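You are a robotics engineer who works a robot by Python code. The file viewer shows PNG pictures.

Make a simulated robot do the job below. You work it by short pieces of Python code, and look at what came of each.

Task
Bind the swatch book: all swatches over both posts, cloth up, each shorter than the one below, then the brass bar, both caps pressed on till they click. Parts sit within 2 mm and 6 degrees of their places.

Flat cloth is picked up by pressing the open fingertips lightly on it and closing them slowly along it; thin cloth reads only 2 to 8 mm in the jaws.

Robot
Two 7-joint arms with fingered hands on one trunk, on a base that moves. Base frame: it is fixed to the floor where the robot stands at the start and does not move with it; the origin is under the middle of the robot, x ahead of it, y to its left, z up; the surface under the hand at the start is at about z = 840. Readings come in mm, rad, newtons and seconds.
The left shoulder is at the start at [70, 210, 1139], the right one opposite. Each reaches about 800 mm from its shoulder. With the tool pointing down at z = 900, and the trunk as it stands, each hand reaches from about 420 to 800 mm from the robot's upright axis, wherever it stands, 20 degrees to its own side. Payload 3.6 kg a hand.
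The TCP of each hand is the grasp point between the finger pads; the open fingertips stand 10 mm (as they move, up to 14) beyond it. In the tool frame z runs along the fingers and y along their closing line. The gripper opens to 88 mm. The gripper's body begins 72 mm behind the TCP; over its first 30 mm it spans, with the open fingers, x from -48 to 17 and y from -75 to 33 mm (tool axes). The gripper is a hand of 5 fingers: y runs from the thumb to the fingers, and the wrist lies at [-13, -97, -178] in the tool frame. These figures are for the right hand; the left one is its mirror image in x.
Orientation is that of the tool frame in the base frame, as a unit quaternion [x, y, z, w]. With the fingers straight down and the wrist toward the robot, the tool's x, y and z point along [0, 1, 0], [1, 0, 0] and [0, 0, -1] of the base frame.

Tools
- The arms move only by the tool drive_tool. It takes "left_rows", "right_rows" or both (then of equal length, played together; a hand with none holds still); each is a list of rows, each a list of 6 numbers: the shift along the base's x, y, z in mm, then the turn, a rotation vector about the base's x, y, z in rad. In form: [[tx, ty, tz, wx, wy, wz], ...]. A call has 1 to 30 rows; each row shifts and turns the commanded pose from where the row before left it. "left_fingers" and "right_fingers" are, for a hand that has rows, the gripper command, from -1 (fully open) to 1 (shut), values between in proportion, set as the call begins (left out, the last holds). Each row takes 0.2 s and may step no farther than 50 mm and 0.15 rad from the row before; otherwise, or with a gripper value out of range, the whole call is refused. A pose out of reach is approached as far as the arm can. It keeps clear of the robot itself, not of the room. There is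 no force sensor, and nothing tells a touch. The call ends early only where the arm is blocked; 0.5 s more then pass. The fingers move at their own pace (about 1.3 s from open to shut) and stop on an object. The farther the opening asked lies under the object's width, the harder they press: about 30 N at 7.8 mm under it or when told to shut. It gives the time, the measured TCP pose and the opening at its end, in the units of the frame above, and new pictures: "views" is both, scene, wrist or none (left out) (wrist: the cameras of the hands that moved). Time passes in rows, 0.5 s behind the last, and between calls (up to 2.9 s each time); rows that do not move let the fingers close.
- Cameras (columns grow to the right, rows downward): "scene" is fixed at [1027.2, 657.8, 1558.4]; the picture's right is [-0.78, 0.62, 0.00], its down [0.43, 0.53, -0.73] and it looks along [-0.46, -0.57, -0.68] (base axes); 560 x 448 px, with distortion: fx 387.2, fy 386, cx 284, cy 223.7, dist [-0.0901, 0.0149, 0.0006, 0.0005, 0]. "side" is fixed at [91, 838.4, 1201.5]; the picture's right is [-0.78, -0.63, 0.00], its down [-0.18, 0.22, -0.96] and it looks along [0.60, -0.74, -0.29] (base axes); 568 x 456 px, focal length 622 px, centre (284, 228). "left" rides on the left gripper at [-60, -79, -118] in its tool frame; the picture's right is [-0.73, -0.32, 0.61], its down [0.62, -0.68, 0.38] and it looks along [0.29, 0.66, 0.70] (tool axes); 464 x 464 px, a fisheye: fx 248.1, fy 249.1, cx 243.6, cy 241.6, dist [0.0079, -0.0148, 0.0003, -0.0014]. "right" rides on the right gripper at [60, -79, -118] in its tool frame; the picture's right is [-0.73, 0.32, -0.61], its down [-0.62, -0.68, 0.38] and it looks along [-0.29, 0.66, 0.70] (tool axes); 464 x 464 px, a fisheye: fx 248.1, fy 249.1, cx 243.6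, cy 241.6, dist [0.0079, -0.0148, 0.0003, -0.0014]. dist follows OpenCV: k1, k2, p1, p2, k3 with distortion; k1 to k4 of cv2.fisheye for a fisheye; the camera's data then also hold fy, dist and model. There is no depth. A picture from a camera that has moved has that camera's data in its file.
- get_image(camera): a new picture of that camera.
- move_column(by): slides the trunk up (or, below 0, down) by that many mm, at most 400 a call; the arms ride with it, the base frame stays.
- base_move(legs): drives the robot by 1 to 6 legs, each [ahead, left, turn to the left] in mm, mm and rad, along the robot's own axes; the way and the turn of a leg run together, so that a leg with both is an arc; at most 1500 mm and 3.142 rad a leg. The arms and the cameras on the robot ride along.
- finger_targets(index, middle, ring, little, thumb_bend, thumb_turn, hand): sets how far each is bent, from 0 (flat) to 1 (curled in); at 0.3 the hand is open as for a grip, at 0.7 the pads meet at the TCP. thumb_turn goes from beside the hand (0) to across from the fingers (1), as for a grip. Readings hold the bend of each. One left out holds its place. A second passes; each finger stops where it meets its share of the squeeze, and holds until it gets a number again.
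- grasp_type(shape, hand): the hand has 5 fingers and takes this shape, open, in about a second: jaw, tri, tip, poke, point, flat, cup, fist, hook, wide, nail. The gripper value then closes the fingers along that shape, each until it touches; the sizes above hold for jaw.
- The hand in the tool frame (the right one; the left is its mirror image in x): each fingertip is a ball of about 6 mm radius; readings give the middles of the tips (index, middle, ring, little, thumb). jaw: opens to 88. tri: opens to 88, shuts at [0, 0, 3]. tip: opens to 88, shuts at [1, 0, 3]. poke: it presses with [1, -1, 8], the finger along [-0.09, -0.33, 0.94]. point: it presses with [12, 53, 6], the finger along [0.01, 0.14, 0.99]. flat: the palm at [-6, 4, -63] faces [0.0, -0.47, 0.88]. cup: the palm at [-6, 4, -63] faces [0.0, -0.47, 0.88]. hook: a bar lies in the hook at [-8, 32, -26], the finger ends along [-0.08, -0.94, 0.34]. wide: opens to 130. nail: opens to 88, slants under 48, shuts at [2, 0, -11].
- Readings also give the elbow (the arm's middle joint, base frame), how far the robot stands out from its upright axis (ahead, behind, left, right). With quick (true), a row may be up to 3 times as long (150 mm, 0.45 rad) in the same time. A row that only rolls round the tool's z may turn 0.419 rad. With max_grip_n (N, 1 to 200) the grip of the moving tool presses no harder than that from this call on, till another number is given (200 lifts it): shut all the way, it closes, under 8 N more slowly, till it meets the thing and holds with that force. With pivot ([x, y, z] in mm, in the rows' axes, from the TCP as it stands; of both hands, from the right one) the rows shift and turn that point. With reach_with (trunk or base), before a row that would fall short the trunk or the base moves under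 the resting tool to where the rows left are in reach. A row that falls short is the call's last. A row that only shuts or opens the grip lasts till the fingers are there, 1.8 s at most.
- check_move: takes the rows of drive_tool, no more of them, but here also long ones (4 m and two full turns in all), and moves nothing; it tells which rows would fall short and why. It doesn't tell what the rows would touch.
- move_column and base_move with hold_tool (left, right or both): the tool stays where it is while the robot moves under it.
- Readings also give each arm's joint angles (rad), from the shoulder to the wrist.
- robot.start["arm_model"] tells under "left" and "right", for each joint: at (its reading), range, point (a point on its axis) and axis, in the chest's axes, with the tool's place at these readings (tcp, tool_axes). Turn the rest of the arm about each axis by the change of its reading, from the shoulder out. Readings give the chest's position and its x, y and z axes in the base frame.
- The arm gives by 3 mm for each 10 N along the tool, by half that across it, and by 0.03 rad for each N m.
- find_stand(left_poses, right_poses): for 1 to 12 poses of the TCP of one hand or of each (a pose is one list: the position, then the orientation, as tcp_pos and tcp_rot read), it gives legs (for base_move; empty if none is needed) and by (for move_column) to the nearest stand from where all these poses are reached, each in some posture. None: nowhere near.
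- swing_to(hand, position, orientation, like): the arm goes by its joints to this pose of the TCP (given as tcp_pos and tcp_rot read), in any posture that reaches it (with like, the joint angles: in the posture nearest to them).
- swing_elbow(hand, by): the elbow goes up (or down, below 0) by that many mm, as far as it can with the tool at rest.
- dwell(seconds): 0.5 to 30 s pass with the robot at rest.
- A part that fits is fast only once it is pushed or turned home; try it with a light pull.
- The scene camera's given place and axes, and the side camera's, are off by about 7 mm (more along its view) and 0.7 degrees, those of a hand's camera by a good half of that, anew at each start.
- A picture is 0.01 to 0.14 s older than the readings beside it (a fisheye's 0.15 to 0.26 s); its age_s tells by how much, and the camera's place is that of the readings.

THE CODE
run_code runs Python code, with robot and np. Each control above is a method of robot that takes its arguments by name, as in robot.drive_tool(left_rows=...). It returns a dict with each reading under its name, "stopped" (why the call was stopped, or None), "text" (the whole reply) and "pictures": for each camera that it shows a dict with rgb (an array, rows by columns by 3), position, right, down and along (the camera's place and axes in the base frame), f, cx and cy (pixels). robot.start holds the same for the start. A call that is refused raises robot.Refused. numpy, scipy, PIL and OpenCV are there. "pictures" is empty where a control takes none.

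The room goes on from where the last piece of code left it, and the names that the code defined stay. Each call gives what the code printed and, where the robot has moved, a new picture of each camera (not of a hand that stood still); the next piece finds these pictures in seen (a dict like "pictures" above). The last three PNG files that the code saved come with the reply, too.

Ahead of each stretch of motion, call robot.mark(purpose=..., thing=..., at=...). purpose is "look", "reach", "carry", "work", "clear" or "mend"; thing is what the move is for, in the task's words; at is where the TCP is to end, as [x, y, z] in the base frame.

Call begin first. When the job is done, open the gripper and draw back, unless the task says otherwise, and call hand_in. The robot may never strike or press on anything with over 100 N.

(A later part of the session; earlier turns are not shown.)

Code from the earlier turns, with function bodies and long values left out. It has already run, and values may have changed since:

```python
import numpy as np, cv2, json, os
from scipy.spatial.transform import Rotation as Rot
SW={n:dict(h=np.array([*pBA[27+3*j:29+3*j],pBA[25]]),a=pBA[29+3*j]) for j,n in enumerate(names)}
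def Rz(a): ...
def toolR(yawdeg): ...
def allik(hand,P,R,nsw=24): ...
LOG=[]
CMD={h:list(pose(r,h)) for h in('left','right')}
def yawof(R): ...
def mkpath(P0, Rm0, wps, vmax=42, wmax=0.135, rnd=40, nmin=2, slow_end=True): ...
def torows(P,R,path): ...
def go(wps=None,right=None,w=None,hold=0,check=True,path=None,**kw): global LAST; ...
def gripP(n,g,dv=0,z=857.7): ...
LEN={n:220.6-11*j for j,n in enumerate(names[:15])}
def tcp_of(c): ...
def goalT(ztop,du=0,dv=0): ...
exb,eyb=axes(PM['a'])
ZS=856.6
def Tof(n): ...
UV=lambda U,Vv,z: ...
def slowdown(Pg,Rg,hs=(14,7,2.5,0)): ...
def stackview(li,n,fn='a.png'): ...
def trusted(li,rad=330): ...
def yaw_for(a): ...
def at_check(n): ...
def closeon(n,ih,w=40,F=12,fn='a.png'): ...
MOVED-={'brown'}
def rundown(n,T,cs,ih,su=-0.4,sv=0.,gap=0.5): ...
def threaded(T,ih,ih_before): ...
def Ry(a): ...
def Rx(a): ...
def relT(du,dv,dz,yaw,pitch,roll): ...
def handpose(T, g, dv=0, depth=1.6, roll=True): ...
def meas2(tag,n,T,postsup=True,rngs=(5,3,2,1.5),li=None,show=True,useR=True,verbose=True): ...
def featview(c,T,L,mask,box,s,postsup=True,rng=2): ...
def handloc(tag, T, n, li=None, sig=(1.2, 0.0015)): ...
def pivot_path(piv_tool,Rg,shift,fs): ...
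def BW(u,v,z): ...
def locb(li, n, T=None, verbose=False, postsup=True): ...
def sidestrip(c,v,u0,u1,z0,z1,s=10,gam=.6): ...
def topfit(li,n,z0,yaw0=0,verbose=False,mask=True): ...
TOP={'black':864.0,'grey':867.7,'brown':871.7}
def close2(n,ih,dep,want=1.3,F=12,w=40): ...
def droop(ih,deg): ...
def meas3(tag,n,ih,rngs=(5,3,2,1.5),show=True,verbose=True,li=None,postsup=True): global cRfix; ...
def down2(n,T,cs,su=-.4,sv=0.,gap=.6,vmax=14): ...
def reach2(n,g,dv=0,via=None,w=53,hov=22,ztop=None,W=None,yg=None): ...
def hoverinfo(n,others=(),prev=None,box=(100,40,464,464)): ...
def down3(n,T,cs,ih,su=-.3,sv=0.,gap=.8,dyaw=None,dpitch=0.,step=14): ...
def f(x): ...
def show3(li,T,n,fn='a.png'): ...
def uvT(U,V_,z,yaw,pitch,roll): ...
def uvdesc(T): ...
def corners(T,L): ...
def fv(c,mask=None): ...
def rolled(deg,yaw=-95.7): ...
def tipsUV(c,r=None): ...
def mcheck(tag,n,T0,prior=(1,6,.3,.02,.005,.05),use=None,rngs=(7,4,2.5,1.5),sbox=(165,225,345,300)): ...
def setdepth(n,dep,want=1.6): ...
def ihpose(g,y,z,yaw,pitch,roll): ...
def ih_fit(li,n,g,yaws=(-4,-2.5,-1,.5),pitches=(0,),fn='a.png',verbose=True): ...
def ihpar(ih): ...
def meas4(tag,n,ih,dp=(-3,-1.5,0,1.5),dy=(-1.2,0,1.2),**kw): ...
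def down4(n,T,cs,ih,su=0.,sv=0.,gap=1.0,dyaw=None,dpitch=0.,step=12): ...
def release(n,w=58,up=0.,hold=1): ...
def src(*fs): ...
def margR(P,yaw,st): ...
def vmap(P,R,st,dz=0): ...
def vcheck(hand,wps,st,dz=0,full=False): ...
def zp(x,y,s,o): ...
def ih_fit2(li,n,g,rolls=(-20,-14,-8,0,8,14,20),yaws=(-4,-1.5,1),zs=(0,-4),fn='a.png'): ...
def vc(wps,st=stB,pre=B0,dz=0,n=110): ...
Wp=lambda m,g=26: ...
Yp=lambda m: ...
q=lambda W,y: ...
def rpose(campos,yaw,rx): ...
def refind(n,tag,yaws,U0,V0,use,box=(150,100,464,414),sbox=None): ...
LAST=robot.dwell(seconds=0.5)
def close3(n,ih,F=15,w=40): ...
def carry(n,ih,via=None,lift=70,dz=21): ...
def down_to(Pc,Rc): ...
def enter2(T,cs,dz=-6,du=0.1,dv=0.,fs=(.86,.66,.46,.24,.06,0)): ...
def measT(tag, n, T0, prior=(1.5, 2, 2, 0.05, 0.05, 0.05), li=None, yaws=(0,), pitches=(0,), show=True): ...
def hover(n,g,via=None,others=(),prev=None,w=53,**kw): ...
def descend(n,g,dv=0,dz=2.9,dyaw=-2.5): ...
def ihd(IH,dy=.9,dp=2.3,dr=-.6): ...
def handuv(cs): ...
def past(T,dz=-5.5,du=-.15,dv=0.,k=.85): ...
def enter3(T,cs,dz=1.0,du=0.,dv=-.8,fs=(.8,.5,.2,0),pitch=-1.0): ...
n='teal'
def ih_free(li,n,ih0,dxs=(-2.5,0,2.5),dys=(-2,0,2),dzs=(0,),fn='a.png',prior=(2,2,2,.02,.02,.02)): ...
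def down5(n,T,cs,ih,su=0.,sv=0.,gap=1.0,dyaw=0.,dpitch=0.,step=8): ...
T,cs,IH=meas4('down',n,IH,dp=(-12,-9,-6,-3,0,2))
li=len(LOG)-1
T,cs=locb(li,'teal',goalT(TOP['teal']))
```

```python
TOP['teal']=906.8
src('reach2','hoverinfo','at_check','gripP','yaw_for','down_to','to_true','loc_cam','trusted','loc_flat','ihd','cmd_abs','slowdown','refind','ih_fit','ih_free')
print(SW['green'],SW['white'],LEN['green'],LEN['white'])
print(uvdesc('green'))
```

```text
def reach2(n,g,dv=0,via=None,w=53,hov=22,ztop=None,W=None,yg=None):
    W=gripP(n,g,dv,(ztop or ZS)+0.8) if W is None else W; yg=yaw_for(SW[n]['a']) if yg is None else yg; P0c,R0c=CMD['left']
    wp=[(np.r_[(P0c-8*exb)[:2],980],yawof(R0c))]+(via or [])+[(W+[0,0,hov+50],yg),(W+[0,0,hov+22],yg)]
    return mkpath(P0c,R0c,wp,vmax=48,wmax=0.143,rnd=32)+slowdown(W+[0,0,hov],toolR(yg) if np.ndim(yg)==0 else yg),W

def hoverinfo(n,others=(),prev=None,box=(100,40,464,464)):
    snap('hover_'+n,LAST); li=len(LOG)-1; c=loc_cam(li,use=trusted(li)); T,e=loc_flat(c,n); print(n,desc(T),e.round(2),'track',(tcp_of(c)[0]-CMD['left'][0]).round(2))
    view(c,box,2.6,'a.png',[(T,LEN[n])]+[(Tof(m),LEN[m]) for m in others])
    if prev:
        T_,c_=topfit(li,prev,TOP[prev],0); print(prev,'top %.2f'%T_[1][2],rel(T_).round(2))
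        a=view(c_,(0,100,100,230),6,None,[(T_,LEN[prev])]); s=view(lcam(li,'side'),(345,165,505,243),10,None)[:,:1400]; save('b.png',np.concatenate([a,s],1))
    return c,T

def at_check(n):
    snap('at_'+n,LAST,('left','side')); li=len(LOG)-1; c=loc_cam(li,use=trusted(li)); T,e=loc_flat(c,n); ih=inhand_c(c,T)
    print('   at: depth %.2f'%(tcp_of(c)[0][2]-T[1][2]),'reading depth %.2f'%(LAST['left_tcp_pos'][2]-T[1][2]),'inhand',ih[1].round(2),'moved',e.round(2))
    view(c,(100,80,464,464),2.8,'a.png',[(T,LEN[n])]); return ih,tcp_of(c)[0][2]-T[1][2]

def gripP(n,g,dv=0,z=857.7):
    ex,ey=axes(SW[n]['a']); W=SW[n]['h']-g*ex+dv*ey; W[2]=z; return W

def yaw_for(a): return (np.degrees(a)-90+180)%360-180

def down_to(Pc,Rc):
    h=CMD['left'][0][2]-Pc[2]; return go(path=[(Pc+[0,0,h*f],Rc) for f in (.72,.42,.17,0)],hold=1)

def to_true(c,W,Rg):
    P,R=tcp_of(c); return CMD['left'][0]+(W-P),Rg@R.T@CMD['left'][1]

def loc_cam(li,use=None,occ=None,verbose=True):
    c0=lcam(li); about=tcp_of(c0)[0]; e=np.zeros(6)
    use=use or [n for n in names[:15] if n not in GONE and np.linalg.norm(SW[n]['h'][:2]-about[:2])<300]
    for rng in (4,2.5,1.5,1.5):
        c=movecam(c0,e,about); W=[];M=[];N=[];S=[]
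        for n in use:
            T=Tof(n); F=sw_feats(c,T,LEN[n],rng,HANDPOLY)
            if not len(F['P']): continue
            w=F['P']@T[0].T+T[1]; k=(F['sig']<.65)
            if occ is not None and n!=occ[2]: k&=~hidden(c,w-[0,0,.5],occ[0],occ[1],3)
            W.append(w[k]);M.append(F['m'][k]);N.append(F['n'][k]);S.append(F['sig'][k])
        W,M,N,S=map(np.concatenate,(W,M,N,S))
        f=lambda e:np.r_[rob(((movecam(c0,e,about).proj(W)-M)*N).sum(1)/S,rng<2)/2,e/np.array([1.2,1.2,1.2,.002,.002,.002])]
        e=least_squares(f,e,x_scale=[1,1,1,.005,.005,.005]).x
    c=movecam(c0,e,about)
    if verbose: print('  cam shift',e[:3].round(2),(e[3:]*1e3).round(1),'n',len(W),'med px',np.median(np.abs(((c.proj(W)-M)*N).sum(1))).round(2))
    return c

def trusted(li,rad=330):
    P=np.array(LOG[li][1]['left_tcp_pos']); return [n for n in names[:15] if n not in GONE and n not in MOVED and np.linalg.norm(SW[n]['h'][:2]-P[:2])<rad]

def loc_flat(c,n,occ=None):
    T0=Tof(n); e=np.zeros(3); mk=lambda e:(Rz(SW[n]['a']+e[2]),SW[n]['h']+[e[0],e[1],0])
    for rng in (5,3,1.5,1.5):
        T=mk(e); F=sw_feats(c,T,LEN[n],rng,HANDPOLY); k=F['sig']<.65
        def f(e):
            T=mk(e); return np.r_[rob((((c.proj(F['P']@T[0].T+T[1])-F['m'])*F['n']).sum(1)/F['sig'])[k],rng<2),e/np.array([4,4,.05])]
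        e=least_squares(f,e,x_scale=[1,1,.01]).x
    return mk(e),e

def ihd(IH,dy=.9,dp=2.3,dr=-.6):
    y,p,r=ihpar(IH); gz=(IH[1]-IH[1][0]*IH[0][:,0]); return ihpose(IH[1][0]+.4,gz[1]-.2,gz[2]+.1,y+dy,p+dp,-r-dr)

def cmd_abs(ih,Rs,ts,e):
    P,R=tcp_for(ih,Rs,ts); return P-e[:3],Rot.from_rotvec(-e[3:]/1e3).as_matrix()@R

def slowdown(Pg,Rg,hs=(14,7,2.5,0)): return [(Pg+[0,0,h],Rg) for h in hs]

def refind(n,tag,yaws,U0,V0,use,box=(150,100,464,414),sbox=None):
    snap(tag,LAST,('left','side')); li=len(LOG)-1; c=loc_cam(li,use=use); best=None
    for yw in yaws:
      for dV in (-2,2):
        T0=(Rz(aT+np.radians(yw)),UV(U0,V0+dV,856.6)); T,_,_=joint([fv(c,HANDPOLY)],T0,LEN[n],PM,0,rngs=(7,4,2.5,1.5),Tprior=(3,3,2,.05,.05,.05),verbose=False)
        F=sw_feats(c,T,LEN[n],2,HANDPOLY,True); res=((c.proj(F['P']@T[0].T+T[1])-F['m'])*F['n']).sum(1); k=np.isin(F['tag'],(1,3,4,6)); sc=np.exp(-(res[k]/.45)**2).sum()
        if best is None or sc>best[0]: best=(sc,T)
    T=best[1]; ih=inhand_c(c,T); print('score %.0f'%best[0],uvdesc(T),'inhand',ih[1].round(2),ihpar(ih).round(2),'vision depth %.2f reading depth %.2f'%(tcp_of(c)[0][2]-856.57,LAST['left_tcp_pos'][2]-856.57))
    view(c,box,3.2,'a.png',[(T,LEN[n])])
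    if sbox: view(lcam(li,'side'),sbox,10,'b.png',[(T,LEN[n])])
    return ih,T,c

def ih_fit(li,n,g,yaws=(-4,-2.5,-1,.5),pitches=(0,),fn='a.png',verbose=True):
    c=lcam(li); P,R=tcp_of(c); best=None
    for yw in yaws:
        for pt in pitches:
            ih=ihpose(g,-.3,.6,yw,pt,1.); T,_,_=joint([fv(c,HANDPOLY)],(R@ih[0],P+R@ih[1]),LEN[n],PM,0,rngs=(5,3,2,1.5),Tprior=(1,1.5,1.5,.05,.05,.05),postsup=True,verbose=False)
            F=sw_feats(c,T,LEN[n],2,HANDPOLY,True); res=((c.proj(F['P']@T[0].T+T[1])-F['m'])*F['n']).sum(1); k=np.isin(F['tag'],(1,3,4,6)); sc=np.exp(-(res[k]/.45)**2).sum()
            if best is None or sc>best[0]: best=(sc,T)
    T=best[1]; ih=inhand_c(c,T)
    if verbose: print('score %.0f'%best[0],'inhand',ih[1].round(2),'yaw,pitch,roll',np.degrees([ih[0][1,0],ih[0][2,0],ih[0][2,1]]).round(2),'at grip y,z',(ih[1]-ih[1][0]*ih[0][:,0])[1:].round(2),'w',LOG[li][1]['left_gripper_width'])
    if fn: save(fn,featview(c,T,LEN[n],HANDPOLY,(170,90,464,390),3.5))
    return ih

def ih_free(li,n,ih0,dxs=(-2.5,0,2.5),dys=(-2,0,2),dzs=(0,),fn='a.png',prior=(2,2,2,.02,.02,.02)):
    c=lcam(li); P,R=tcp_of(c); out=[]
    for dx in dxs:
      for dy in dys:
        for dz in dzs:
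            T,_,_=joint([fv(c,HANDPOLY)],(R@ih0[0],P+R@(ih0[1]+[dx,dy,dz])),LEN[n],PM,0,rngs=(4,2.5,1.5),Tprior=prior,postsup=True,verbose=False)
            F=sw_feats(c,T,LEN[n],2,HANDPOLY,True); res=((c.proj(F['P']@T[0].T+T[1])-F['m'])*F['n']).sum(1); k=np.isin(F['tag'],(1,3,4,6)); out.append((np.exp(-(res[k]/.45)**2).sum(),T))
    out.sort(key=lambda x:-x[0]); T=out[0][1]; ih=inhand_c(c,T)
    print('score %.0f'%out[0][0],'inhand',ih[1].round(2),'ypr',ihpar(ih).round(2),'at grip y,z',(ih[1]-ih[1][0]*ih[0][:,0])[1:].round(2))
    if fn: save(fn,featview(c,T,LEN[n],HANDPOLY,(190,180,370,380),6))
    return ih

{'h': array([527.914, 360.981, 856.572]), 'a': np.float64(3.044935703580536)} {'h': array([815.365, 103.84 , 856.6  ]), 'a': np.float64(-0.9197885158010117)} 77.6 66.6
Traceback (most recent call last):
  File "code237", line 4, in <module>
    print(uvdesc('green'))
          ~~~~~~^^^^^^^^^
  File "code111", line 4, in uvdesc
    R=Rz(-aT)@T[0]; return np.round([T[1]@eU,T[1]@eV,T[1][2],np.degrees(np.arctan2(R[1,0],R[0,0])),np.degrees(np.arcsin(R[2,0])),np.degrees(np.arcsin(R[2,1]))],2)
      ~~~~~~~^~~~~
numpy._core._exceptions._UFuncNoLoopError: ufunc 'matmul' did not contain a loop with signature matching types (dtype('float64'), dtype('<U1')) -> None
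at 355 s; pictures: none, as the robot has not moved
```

```python
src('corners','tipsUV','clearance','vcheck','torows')
print(uvdesc(Tof('green')), uvdesc(Tof('white')), MOVED, trusted(len(LOG)-1,2000))
yg=yaw_for(SW['green']['a'])-2.5; print(yg)
for via in ([(np.array([690,230,960.]),30)],[(np.array([660,100,975.]),0)],None):
    path,W=reach2('green',26,via=via,yg=yg); print(len(path),W)
    rows=torows(*CMD['left'],path)
    print(robot.check_move(left_rows=rows[:30])['text'][:400])
```

```text
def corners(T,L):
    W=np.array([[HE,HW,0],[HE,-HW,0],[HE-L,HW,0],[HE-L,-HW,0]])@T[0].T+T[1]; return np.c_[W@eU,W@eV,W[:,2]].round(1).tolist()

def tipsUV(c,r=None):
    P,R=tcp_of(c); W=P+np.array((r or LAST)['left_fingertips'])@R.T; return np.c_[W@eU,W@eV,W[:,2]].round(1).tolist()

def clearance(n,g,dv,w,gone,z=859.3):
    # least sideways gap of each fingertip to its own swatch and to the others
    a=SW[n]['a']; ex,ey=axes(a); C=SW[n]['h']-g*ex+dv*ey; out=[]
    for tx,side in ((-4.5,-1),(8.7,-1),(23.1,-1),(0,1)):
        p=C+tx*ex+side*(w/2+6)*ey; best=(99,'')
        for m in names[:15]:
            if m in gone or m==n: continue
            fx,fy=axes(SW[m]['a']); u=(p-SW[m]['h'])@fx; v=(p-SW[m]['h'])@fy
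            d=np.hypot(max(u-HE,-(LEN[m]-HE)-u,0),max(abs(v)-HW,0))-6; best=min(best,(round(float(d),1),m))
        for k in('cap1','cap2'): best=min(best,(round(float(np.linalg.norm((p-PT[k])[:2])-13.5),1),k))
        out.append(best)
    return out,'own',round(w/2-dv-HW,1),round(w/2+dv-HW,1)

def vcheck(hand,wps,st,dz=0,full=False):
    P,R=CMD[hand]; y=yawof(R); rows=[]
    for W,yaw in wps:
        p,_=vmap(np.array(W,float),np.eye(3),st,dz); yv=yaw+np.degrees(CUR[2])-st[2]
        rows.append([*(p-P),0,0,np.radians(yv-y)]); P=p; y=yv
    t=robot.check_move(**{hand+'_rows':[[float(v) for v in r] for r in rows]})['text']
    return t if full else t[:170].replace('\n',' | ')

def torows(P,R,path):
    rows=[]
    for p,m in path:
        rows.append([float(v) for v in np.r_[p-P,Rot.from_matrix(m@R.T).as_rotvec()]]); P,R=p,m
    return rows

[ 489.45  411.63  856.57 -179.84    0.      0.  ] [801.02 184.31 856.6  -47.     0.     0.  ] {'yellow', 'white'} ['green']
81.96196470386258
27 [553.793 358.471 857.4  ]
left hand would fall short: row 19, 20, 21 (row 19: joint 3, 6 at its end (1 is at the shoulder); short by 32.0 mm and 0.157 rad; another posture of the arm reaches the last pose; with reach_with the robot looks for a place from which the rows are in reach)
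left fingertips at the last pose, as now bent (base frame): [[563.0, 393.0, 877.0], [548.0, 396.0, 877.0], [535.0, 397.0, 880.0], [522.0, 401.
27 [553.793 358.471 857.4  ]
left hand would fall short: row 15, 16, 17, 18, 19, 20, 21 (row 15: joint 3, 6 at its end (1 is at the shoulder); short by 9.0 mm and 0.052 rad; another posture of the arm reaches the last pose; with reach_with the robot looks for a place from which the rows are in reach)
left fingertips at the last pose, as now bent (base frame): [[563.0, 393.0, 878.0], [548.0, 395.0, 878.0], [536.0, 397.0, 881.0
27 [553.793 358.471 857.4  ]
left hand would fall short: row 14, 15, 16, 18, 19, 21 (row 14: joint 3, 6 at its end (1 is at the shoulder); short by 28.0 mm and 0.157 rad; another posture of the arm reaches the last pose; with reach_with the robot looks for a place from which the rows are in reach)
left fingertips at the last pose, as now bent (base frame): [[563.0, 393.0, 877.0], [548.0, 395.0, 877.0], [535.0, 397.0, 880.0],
at 355 s; pictures: scene, side
```

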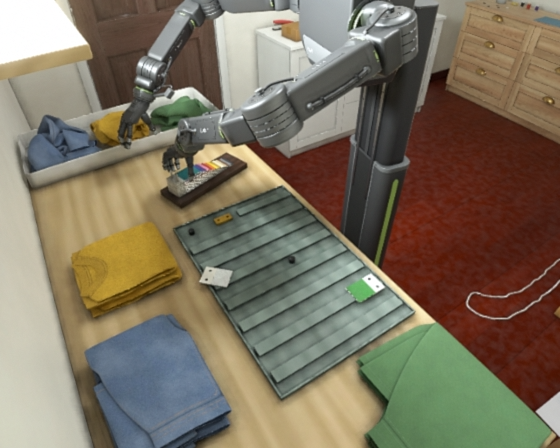

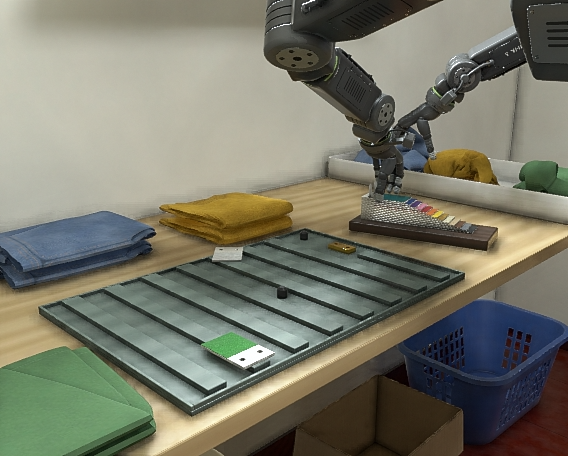

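```python
res=[]
for via in ([(np.array([720,300,930.]),60)],[(np.array([720,260,940.]),50)],[(np.array([740,150,960.]),10),(np.array([660,350,935.]),75)],[(np.array([740,200,950.]),20),(np.array([650,350,925.]),70)],[(np.array([700,300,930.]),40)],[(np.array([690,280,930.]),70)]):
  for hv in (50,35):
    W=gripP('green',26,0,ZS+.8); P0c,R0c=CMD['left']
    wp=[(np.r_[(P0c-8*exb)[:2],980],yawof(R0c))]+via+[(W+[0,0,22+hv],yg),(W+[0,0,44],yg)]
    path=mkpath(P0c,R0c,wp,vmax=48,wmax=0.143,rnd=32)+slowdown(W+[0,0,22],toolR(yg))
    rows=torows(*CMD['left'],path)
    print(via,hv,len(path),robot.check_move(left_rows=rows[:30])['text'].split('\n')[0][:170])
print(LAST['left_joints'] if 'left_joints' in LAST else [k for k in LAST])
```

```text
[(array([720., 300., 930.]), 60)] 50 28 left hand would fall short: row 21, 22 (row 21: joint 3, 6 at its end (1 is at the shoulder); short by 12.0 mm and 0.035 rad; another posture of the arm reaches the last 
[(array([720., 300., 930.]), 60)] 35 28 left hand would fall short: row 22, 23 (row 22: joint 3, 6 at its end (1 is at the shoulder); short by 36.0 mm and 0.087 rad; another posture of the arm reaches the last 
[(array([720., 260., 940.]), 50)] 50 27 left hand would fall short: row 20, 21 (row 20: joint 3, 6 at its end (1 is at the shoulder); short by 35.0 mm and 0.105 rad; another posture of the arm reaches the last 
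[(array([720., 260., 940.]), 50)] 35 27 left hand would fall short: row 21 (row 21: joint 3, 6 at its end (1 is at the shoulder); short by 48.0 mm and 0.14 rad; another posture of the arm reaches the last pose;
[(array([740., 150., 960.]), 10), (array([660., 350., 935.]), 75)] 50 28 left hand would fall short: row 21, 22 (row 21: joint 3, 6 at its end (1 is at the shoulder); short by 19.0 mm and 0.052 rad; another posture of the arm reaches the last 
[(array([740., 150., 960.]), 10), (array([660., 350., 935.]), 75)] 35 28 left hand would fall short: row 22, 23 (row 22: joint 3, 6 at its end (1 is at the shoulder); short by 49.0 mm and 0.07 rad; another posture of the arm reaches the last p
[(array([740., 200., 950.]), 20), (array([650., 350., 925.]), 70)] 50 28 left hand would fall short: row 22 (row 22: joint 3, 6 at its end (1 is at the shoulder); short by 48.0 mm and 0.105 rad; another posture of the arm reaches the last pose
[(array([740., 200., 950.]), 20), (array([650., 350., 925.]), 70)] 35 27 left hand would fall short: row 21, 22 (row 21: joint 3, 6 at its end (1 is at the shoulder); short by 25.0 mm and 0.052 rad; another posture of the arm reaches the last 
[(array([700., 300., 930.]), 40)] 50 27 left hand would fall short: row 25, 26 (row 25: joint 1, 7 at its end (1 is at the shoulder); short by 9.0 mm and 0.0 rad; another posture of the arm reaches the last pos
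[(array([700., 300., 930.]), 40)] 35 27 left hand would fall short: row 21 (row 21: joint 6 at its end (1 is at the shoulder); short by 30.0 mm and 0.14 rad; another posture of the arm reaches the last pose; wi
[(array([690., 280., 930.]), 70)] 50 29 left hand would fall short: row 22, 23 (row 22: joint 3, 6 at its end (1 is at the shoulder); short by 50.0 mm and 0.07 rad; another posture of the arm reaches the last p
[(array([690., 280., 930.]), 70)] 35 29 left hand would fall short: row 22, 23 (row 22: joint 3, 6 at its end (1 is at the shoulder); short by 32.0 mm and 0.035 rad; another posture of the arm reaches the last 
['stopped', 'text', 't', 'left_tcp_pos', 'left_tcp_rot', 'left_gripper_width', 'left_shape', 'left_bend', 'left_fingertips', 'left_joint angles', 'left_elbow', 'right_tcp_pos', 'right_tcp_rot', 'right_gripper_width', 'right_shape', 'right_bend', 'right_fingertips', 'right_joint angles', 'right_elbow', "left joints allow a turn about the tool's z of", 'trunk travel left (down, up)', 'robot x, y, heading', 'stands out', 'chest position', 'chest axes', 'pictures']
at 355 s; pictures: scene, side
```

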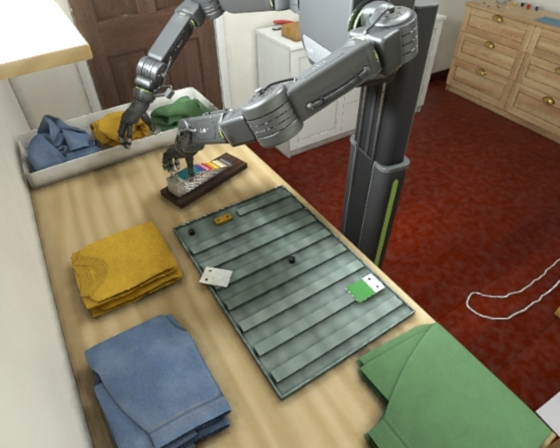

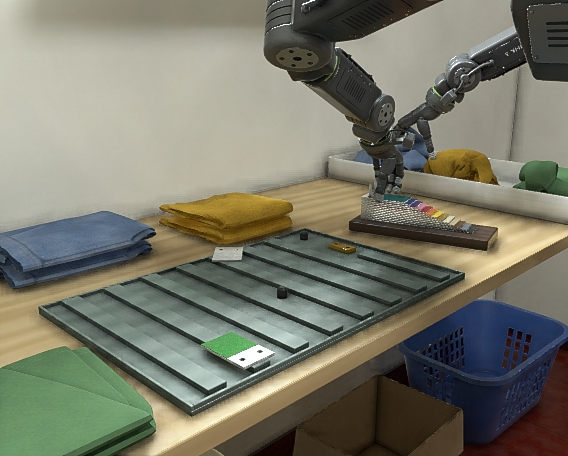

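```python
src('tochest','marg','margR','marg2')
cp=np.array(LAST['chest position']); ca=np.array(LAST['chest axes'])
def ik_all(P,R,hand='left',nsw=72,cp_=None):
    return allik(hand,ca@(P-(cp if cp_ is None else cp_)),ca@R,nsw)
np.set_printoptions(linewidth=200)
for P,y in (((696,-226,980),-82),((720,50,960),0),((700,200,950),30),((620,330,930),60),((554,358,930),82),((554,358,880),82),((554,358,859),82)):
    s=ik_all(np.array(P,float),toolR(y),nsw=36); print(P,y,len(s))
    for q_,m,E,d in s: print('   ',q_.round(2),round(m,2),(ca.T@E+cp).round(0))
```

```text
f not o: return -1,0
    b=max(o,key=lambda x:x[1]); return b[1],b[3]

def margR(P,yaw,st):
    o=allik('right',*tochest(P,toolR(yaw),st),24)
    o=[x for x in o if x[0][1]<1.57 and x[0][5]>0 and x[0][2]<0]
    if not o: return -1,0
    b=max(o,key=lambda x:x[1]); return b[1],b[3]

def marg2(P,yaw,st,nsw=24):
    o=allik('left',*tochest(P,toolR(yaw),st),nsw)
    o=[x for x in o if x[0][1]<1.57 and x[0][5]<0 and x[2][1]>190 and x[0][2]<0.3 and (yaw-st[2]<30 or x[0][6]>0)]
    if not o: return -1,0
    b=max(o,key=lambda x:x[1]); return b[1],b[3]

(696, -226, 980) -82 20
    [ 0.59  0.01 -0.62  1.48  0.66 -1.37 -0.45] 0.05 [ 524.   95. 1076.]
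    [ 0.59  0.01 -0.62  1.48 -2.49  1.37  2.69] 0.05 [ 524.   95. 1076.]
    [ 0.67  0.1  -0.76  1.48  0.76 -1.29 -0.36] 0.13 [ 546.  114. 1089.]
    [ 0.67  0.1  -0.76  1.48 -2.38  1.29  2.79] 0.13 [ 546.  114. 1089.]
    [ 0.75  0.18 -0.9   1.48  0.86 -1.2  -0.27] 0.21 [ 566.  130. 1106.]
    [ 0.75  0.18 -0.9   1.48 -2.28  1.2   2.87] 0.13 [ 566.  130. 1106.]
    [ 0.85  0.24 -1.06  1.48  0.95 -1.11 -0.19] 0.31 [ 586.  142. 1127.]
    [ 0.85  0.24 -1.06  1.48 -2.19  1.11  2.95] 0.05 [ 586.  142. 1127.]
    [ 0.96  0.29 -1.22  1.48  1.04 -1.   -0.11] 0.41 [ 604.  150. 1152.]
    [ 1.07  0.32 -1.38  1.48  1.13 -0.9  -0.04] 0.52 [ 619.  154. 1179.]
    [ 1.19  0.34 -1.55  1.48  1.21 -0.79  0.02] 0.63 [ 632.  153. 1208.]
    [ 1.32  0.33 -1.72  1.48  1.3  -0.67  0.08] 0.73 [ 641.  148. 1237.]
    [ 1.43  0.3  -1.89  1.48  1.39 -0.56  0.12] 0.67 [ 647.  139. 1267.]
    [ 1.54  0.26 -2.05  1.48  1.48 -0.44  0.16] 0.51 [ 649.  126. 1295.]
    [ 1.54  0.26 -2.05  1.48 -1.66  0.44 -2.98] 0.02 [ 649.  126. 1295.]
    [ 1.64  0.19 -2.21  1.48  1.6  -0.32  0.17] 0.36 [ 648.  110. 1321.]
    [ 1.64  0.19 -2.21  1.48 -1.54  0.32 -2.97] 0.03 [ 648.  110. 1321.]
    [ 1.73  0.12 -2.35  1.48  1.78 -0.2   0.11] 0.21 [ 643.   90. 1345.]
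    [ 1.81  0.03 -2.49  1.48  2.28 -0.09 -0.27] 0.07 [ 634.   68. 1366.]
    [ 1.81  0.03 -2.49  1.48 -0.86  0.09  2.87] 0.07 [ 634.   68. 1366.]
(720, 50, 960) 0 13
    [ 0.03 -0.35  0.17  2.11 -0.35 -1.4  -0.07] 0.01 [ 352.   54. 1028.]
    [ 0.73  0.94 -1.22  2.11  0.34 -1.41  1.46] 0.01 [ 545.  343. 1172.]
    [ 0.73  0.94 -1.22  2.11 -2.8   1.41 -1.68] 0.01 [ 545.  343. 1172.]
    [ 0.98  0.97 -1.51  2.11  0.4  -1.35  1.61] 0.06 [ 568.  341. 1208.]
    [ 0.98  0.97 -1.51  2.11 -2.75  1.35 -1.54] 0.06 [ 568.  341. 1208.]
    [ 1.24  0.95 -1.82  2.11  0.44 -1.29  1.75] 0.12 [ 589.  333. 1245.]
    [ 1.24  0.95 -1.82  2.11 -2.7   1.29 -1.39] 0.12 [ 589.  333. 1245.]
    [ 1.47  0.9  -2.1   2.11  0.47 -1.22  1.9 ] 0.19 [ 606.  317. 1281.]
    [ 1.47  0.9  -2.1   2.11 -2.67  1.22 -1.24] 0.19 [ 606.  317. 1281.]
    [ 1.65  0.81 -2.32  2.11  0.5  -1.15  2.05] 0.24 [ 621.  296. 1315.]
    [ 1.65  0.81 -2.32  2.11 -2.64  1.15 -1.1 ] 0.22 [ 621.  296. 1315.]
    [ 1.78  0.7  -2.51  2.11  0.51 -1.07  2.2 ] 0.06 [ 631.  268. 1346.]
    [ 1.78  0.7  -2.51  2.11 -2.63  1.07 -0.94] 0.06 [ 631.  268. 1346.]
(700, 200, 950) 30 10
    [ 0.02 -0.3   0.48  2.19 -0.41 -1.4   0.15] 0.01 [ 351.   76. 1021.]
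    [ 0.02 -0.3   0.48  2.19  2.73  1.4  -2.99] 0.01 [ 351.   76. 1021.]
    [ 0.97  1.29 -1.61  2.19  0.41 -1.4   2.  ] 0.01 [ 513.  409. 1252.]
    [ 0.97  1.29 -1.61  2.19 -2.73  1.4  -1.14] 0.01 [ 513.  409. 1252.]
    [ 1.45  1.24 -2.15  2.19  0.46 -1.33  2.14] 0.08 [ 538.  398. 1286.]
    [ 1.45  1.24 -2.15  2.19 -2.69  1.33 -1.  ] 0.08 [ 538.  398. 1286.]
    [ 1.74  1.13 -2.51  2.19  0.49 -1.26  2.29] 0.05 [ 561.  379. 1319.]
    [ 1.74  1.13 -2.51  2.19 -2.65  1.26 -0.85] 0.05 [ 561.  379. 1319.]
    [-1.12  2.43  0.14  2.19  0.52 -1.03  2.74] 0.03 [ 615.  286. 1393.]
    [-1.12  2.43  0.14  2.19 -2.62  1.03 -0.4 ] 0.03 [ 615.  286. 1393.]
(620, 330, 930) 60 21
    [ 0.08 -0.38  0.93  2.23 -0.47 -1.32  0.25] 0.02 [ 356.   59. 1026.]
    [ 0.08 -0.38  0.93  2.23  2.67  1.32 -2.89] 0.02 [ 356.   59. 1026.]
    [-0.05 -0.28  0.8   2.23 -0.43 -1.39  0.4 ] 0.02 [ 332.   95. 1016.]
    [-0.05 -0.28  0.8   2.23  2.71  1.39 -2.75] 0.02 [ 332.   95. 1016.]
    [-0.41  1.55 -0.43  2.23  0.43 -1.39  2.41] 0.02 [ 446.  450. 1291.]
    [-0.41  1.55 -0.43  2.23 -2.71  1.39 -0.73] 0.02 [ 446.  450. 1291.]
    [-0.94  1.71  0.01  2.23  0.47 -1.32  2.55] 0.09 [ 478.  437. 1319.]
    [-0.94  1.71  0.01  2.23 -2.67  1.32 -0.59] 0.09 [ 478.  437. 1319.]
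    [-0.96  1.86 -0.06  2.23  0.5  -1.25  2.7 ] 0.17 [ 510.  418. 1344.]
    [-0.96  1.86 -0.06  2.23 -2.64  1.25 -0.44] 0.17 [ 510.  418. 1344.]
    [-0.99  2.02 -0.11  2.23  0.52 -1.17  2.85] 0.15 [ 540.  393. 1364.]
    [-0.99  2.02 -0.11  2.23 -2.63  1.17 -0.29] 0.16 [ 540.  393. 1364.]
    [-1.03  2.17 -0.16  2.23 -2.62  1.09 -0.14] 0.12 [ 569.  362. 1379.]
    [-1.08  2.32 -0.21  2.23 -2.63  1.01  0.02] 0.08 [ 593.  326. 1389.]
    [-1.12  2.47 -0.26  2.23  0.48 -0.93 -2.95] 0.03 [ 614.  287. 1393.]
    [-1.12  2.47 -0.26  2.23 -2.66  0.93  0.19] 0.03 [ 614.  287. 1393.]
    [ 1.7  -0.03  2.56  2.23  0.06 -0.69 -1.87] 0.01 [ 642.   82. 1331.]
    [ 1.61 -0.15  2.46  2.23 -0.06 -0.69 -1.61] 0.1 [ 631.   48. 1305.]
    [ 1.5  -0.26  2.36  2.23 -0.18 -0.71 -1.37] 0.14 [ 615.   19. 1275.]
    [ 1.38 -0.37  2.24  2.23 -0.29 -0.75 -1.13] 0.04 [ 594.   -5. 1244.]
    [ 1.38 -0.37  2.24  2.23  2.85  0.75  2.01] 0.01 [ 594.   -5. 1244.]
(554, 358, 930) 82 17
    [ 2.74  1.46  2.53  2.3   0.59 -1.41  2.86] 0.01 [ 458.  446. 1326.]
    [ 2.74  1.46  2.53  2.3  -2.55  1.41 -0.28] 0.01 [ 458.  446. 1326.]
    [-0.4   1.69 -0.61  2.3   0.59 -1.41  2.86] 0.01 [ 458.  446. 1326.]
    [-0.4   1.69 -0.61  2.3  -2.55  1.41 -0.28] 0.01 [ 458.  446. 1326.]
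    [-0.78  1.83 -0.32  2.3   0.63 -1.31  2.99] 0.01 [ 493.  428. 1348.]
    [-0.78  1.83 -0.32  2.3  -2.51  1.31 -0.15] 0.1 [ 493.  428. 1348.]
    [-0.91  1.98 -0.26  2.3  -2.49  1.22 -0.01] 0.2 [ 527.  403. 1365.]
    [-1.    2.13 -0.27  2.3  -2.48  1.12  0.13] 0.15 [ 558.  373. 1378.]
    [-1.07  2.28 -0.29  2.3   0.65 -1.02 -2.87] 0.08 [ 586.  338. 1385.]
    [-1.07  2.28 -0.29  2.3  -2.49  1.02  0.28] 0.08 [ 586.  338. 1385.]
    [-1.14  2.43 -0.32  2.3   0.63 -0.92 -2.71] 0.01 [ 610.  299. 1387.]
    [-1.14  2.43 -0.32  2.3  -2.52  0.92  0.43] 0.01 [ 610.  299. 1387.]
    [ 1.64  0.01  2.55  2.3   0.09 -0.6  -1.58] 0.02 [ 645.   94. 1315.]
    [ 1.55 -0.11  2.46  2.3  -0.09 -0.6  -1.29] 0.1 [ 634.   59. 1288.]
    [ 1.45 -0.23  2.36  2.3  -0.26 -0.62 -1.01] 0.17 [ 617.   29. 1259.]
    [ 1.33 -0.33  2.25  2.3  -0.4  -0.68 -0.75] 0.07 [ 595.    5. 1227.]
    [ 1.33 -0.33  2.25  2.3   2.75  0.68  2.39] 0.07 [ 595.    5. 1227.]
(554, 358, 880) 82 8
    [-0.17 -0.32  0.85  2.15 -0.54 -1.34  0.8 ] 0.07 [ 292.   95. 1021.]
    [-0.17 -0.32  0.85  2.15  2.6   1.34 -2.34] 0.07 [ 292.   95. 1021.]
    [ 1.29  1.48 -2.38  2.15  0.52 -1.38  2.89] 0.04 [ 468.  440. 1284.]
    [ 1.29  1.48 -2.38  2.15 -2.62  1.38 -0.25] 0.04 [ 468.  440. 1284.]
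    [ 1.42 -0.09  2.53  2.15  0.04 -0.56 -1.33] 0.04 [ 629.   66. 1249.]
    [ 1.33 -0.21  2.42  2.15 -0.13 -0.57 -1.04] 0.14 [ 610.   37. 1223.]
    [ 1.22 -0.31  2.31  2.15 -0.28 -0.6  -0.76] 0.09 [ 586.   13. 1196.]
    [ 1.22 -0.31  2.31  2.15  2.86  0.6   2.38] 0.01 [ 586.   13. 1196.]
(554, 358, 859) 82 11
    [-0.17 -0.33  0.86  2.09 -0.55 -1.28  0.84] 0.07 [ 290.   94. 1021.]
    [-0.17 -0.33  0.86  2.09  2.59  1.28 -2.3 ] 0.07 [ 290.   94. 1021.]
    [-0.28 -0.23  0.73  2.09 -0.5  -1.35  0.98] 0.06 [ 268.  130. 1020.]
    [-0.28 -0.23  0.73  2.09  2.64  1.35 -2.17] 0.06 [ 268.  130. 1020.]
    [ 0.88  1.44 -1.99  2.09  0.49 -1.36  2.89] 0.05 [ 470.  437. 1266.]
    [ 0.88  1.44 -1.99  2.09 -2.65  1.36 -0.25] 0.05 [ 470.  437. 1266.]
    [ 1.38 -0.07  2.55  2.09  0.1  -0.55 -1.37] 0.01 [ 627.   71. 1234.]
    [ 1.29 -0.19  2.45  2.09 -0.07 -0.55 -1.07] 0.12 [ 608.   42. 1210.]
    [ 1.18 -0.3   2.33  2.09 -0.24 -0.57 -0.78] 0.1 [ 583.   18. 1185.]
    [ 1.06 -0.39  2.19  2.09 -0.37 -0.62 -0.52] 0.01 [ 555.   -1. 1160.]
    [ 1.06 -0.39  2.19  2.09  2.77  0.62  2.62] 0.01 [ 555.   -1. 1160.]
at 355 s; pictures: none, as the robot has not moved
```

```python
print(LAST['trunk travel left (down, up)'])
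def mg(P,R,dz=0,cp_=None,verbose=False):
    s=ik_all(np.array(P,float),R,nsw=120,cp_=(cp if cp_ is None else cp_)+[0,0,dz])
    s=[x for x in s if x[0][1]<1.57 and x[0][5]<0 and x[0][2]<-.5 and x[0][0]>0 and x[0][6]>-2.9]
    if not s: return None
    b=max(s,key=lambda x:x[1]); return (round(b[1],2),len(s),round(b[3]))+((b[0].round(2),) if verbose else ())
for dz in (0,20,40,60,90):
    print(dz,[mg((554,358,z),toolR(82),dz) for z in (859,880,910,940)],mg((700,-226,950),toolR(-82),dz),mg((700,-226,915),toolR(-82),dz))
for ax in ((1,0,0),(0,1,0)):
  for t in (-15,-8,8,15):
    R=Rot.from_rotvec(np.radians(t)*np.array(ax)).as_matrix()@toolR(82)
    print(ax,t,[mg((554,358,z),R) for z in (859,880,910,940)])
for y in (70,76,79,82): print(y,[mg((554,358,z),toolR(y),0,verbose=True) for z in (859,880)])
```

```text
[-856.0, 84.0]
0 [(np.float64(0.07), 5, 351), (np.float64(0.04), 2, 335), None, None] (np.float64(0.71), 44, 495) (np.float64(0.68), 43, 509)
20 [(np.float64(0.07), 5, 367), (np.float64(0.07), 5, 350), (np.float64(0.01), 1, 327), None] (np.float64(0.7), 44, 503) (np.float64(0.66), 43, 519)
40 [(np.float64(0.08), 5, 384), (np.float64(0.07), 5, 367), (np.float64(0.06), 3, 343), None] (np.float64(0.68), 43, 512) (np.float64(0.63), 43, 528)
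60 [(np.float64(0.1), 6, 401), (np.float64(0.08), 5, 383), (np.float64(0.07), 5, 358), (np.float64(0.04), 2, 335)] (np.float64(0.65), 43, 521) (np.float64(0.61), 41, 539)
90 [(np.float64(0.13), 6, 427), (np.float64(0.11), 6, 408), (np.float64(0.08), 5, 383), (np.float64(0.07), 5, 358)] (np.float64(0.61), 42, 536) (np.float64(0.55), 40, 555)
(1, 0, 0) -15 [None, None, None, None]
(1, 0, 0) -8 [(np.float64(0.2), 2, 351), None, None, None]
(1, 0, 0) 8 [None, None, None, None]
(1, 0, 0) 15 [None, None, None, None]
(0, 1, 0) -15 [None, None, None, None]
(0, 1, 0) -8 [(np.float64(0.01), 1, 343), None, None, None]
(0, 1, 0) 8 [(np.float64(0.09), 4, 364), (np.float64(0.02), 2, 348), None, None]
(0, 1, 0) 15 [(np.float64(0.07), 4, 377), (np.float64(0.02), 1, 362), None, None]
70 [(np.float64(0.11), 4, 344, array([ 1.08,  1.45, -2.26,  2.12,  0.33, -1.3 ,  2.82])), (np.float64(0.08), 2, 327, array([ 1.3 ,  1.52, -2.44,  2.19,  0.34, -1.33,  2.77]))]
76 [(np.float64(0.09), 5, 347, array([ 1.12,  1.43, -2.28,  2.1 ,  0.42, -1.33,  2.88])), (np.float64(0.06), 2, 331, array([ 1.3 ,  1.5 , -2.41,  2.17,  0.43, -1.36,  2.83]))]
79 [(np.float64(0.08), 5, 349, array([ 1.13,  1.42, -2.28,  2.1 ,  0.46, -1.33,  2.91])), (np.float64(0.04), 3, 333, array([ 1.29,  1.49, -2.4 ,  2.16,  0.47, -1.37,  2.86]))]
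82 [(np.float64(0.07), 5, 351, array([ 1.14,  1.41, -2.28,  2.09,  0.51, -1.34,  2.94])), (np.float64(0.04), 2, 335, array([ 1.29,  1.48, -2.38,  2.15,  0.52, -1.38,  2.89]))]
at 355 s; pictures: none, as the robot has not moved
```

```python
W=gripP('green',26,0,ZS+.8); P0c,R0c=CMD['left']
def trypath(wp,tail):
    path=mkpath(P0c,R0c,wp,vmax=48,wmax=0.143,rnd=32)+tail
    rows=torows(*CMD['left'],path)
    return path,robot.check_move(left_rows=rows[:30])['text'].split('\n')[0][:200]
for via in ([(np.array([720,150,940.]),10),(np.array([640,335,895.]),66)],[(np.array([720,220,920.]),30),(np.array([630,345,892.]),70)],[(np.array([710,250,905.]),40)],[(np.array([730,100,950.]),-5),(np.array([680,310,895.]),55)]):
    for hv in (30,24):
        wp=[(np.r_[(P0c-8*exb)[:2],980],yawof(R0c))]+via+[(W+[8,-2,hv+2],yg-1)]
        path,t=trypath(wp,[(W+[2,-.5,hv-4],toolR(yg)),(W+[0,0,hv-7],toolR(yg)),(W+[0,0,hv-8],toolR(yg))])
        print(len(path),hv,t)
        print('    ',[ (mg(p,R) or (None,))[0] for p,R in path[8:]])
```

```text
26 30 every row is in reach
     [np.float64(0.42), np.float64(0.39), np.float64(0.35), np.float64(0.32), np.float64(0.28), np.float64(0.23), np.float64(0.19), np.float64(0.15), np.float64(0.12), np.float64(0.1), np.float64(0.1), np.float64(0.09), np.float64(0.06), np.float64(0.01), np.float64(0.01), np.float64(0.03), np.float64(0.04), np.float64(0.04)]
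26 24 every row is in reach
     [np.float64(0.42), np.float64(0.39), np.float64(0.35), np.float64(0.32), np.float64(0.28), np.float64(0.23), np.float64(0.19), np.float64(0.15), np.float64(0.12), np.float64(0.1), np.float64(0.1), np.float64(0.09), np.float64(0.06), np.float64(0.04), np.float64(0.04), np.float64(0.04), np.float64(0.04), np.float64(0.05)]
26 30 every row is in reach
     [np.float64(0.43), np.float64(0.38), np.float64(0.34), np.float64(0.3), np.float64(0.27), np.float64(0.25), np.float64(0.22), np.float64(0.19), np.float64(0.16), np.float64(0.13), np.float64(0.1), np.float64(0.09), np.float64(0.06), np.float64(0.03), np.float64(0.01), np.float64(0.03), np.float64(0.04), np.float64(0.04)]
26 24 every row is in reach
     [np.float64(0.43), np.float64(0.38), np.float64(0.34), np.float64(0.3), np.float64(0.27), np.float64(0.25), np.float64(0.22), np.float64(0.19), np.float64(0.16), np.float64(0.13), np.float64(0.1), np.float64(0.09), np.float64(0.06), np.float64(0.04), np.float64(0.04), np.float64(0.04), np.float64(0.04), np.float64(0.05)]
26 30 every row is in reach
     [np.float64(0.42), np.float64(0.37), np.float64(0.32), np.float64(0.27), np.float64(0.25), np.float64(0.22), np.float64(0.2), np.float64(0.2), np.float64(0.17), np.float64(0.12), np.float64(0.08), np.float64(0.05), np.float64(0.03), np.float64(0.01), np.float64(0.01), np.float64(0.03), np.float64(0.04), np.float64(0.04)]
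26 24 every row is in reach
     [np.float64(0.42), np.float64(0.37), np.float64(0.32), np.float64(0.27), np.float64(0.25), np.float64(0.22), np.float64(0.2), np.float64(0.2), np.float64(0.17), np.float64(0.12), np.float64(0.08), np.float64(0.05), np.float64(0.04), np.float64(0.03), np.float64(0.04), np.float64(0.04), np.float64(0.04), np.float64(0.05)]
26 30 every row is in reach
     [np.float64(0.44), np.float64(0.42), np.float64(0.39), np.float64(0.35), np.float64(0.29), np.float64(0.24), np.float64(0.22), np.float64(0.18), np.float64(0.18), np.float64(0.16), np.float64(0.13), np.float64(0.08), np.float64(0.05), np.float64(0.01), np.float64(0.01), np.float64(0.03), np.float64(0.04), np.float64(0.04)]
26 24 every row is in reach
     [np.float64(0.44), np.float64(0.42), np.float64(0.39), np.float64(0.35), np.float64(0.29), np.float64(0.24), np.float64(0.22), np.float64(0.18), np.float64(0.18), np.float64(0.16), np.float64(0.13), np.float64(0.09), np.float64(0.05), np.float64(0.04), np.float64(0.04), np.float64(0.04), np.float64(0.04), np.float64(0.05)]
at 355 s; pictures: scene, side
```

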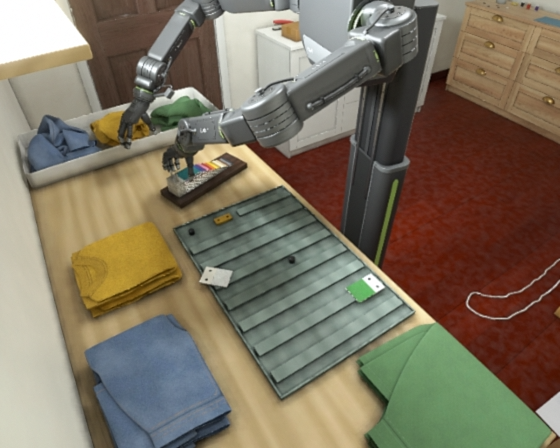

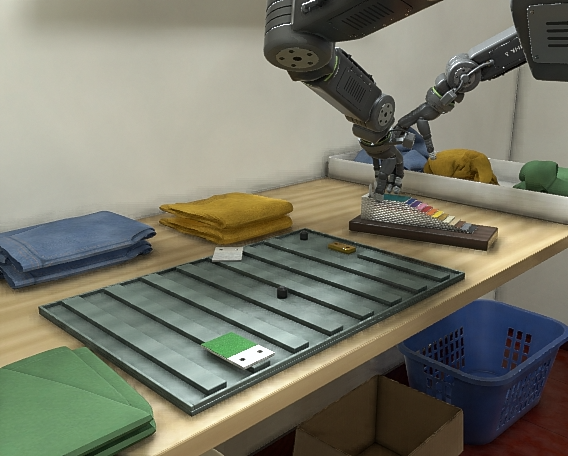

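```python
n='green'
via=[(np.array([720,150,940.]),10),(np.array([640,335,897.]),66)]; hv=25
wp=[(np.r_[(P0c-8*exb)[:2],980],yawof(R0c))]+via+[(W+[8,-2,hv+2],yg-1)]
path,t=trypath(wp,[(W+[2,-.5,hv-3],toolR(yg)),(W+[0,0,hv-5.5],toolR(yg)),(W+[0,0,hv-6.5],toolR(yg))]); print(t,len(path))
robot.mark(purpose='reach',thing='green swatch',at=[float(v) for v in W])
go(path=path,w=53,hold=1); c,T=hoverinfo(n,(), 'teal'); print(LAST['left_joint angles'])
```

```text
every row is in reach 26
t=361.7 left pos [553.6 359.  876.3] cmd [553.79 358.47 875.9 ] yaw 81.85/81.96 zaxis [-0.002  0.006] w 52.8 stopped None
  cam shift [ 0.13 -0.19 -0.14] [ 0.  -0.3  0.4] n 46 med px 0.1
green holes [527.89 361.12 856.57] yaw 174.19 pitch(head up) 0.00 roll(left up) 0.00 [-0.03  0.14 -0.  ] track [0.25 0.94 1.2 ]
teal top 906.99 [ -0.63  -0.42 -26.41   0.35   0.04   0.17]
[0.834, 1.482, -1.922, 2.138, 0.49, -1.396, 2.866]
at 362 s; pictures: scene, left, side, a.png, b.png
```

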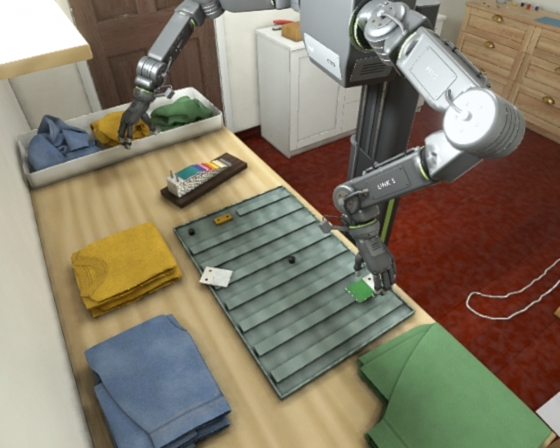

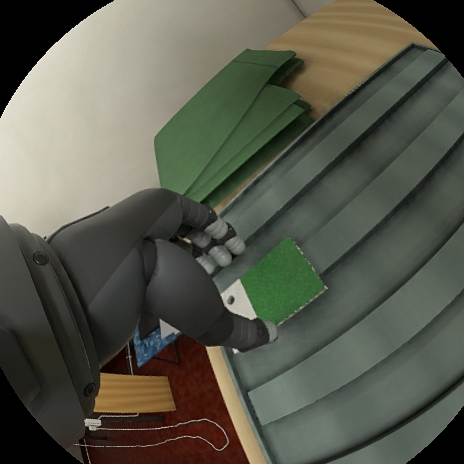

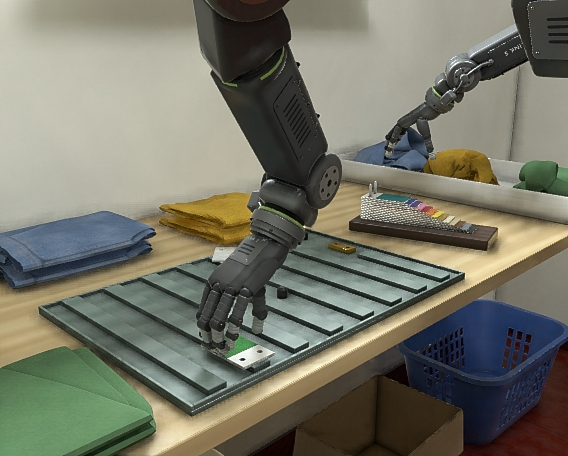

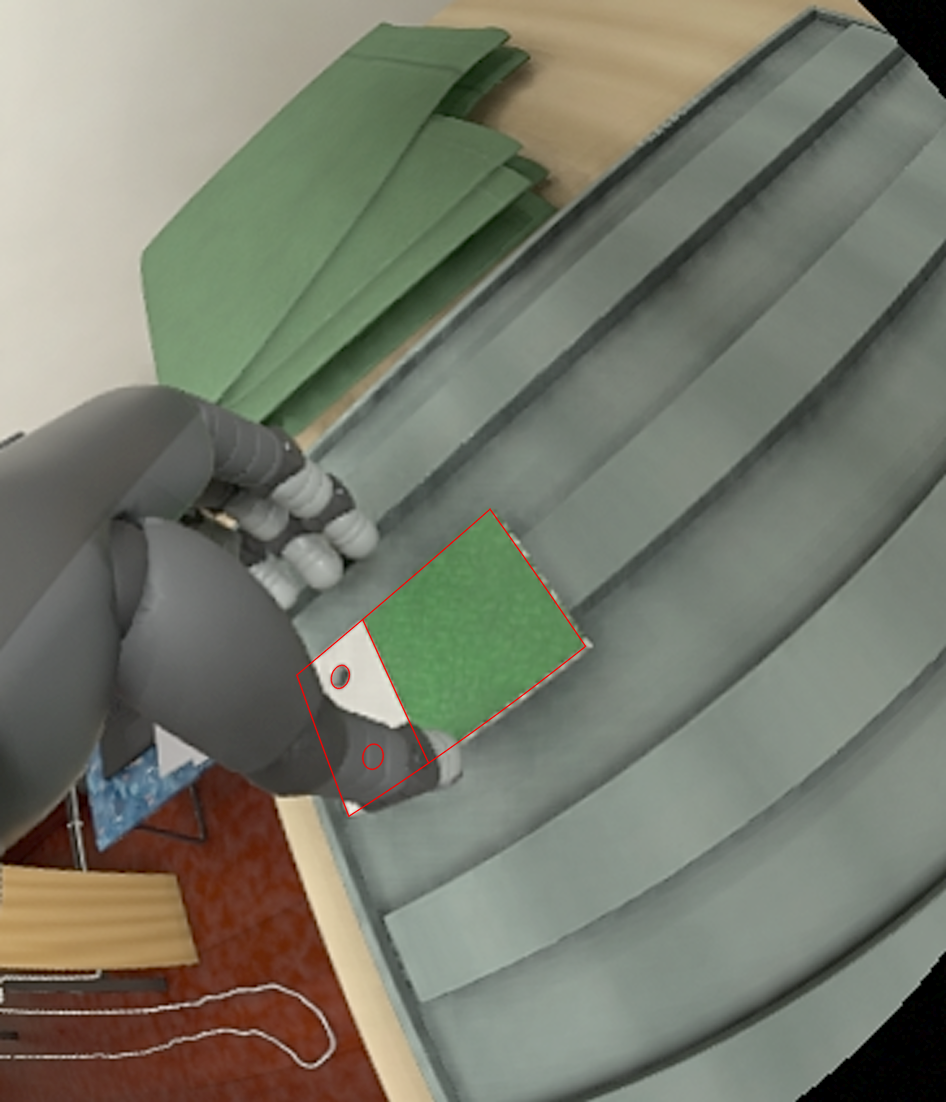

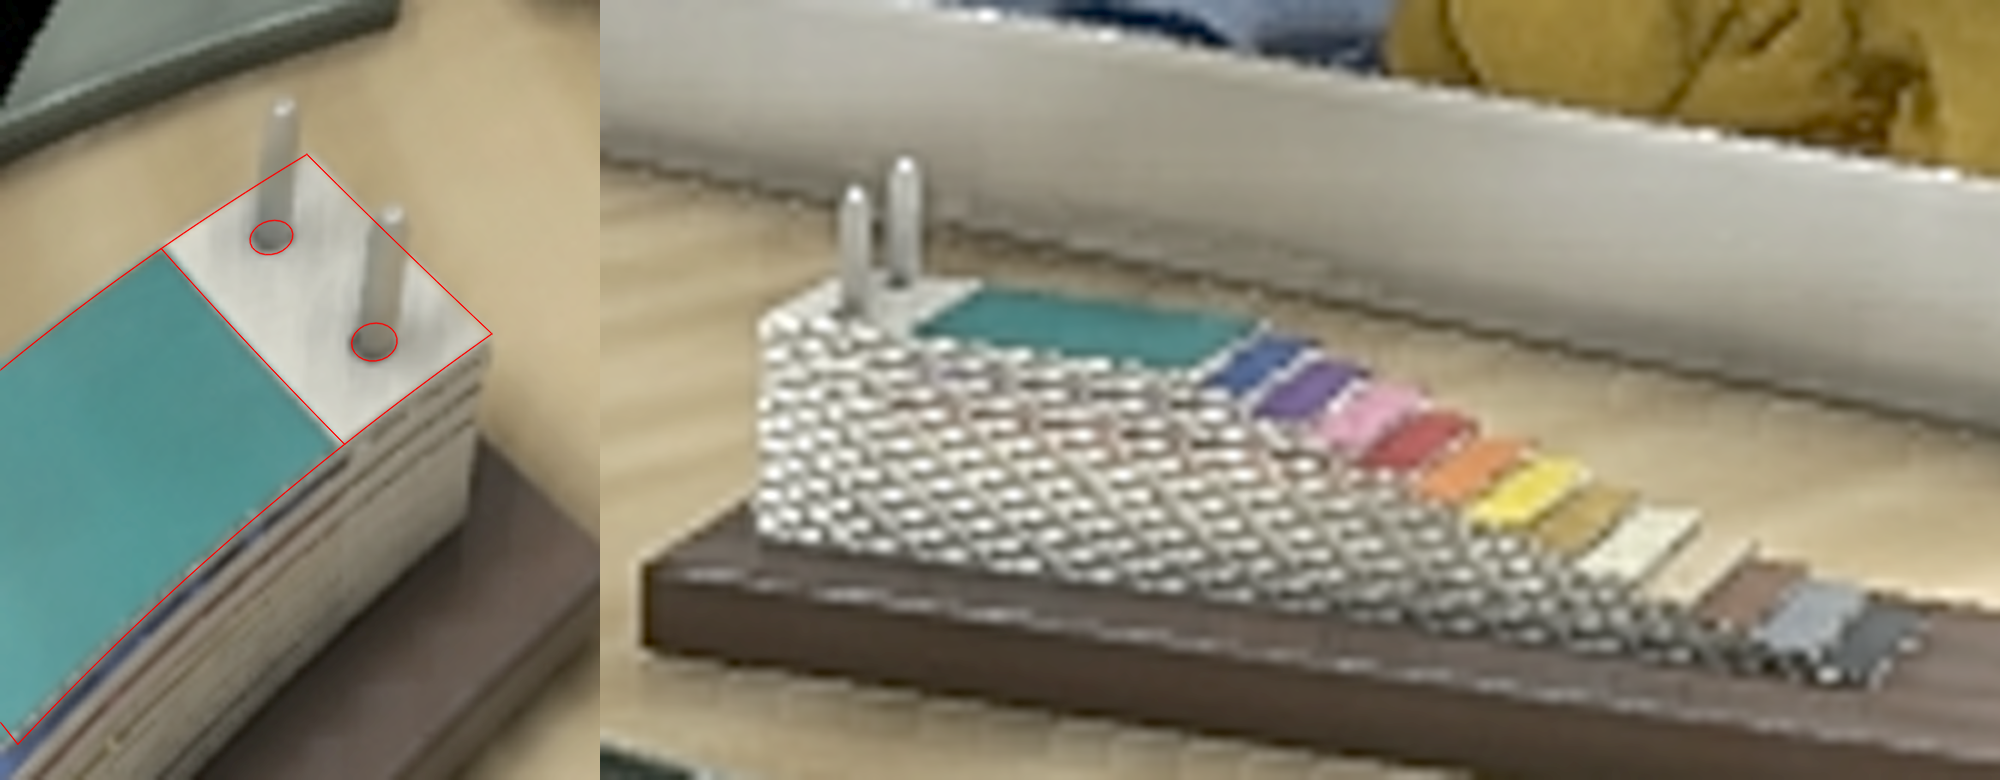

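```python
IH,dep=descend(n,26,-0.3,dz=3.3); print(ihpar(IH))
```

```text
t=363.0 left pos [553.7 358.6 858.9] cmd [553.53 357.84 858.07] yaw 81.85/81.76 zaxis [ 0.004 -0.002] w 52.8 stopped None
  cam shift [-0.07  0.08  0.11] [-0.  0. -0.] n 21 med px 0.09
   at: depth 1.39 reading depth 2.33 inhand [25.14 -3.26  1.33] moved [ 0.06 -0.58  0.01]
[-3.012 -0.137 -0.035]
at 363 s; pictures: scene, left, side, a.png
```

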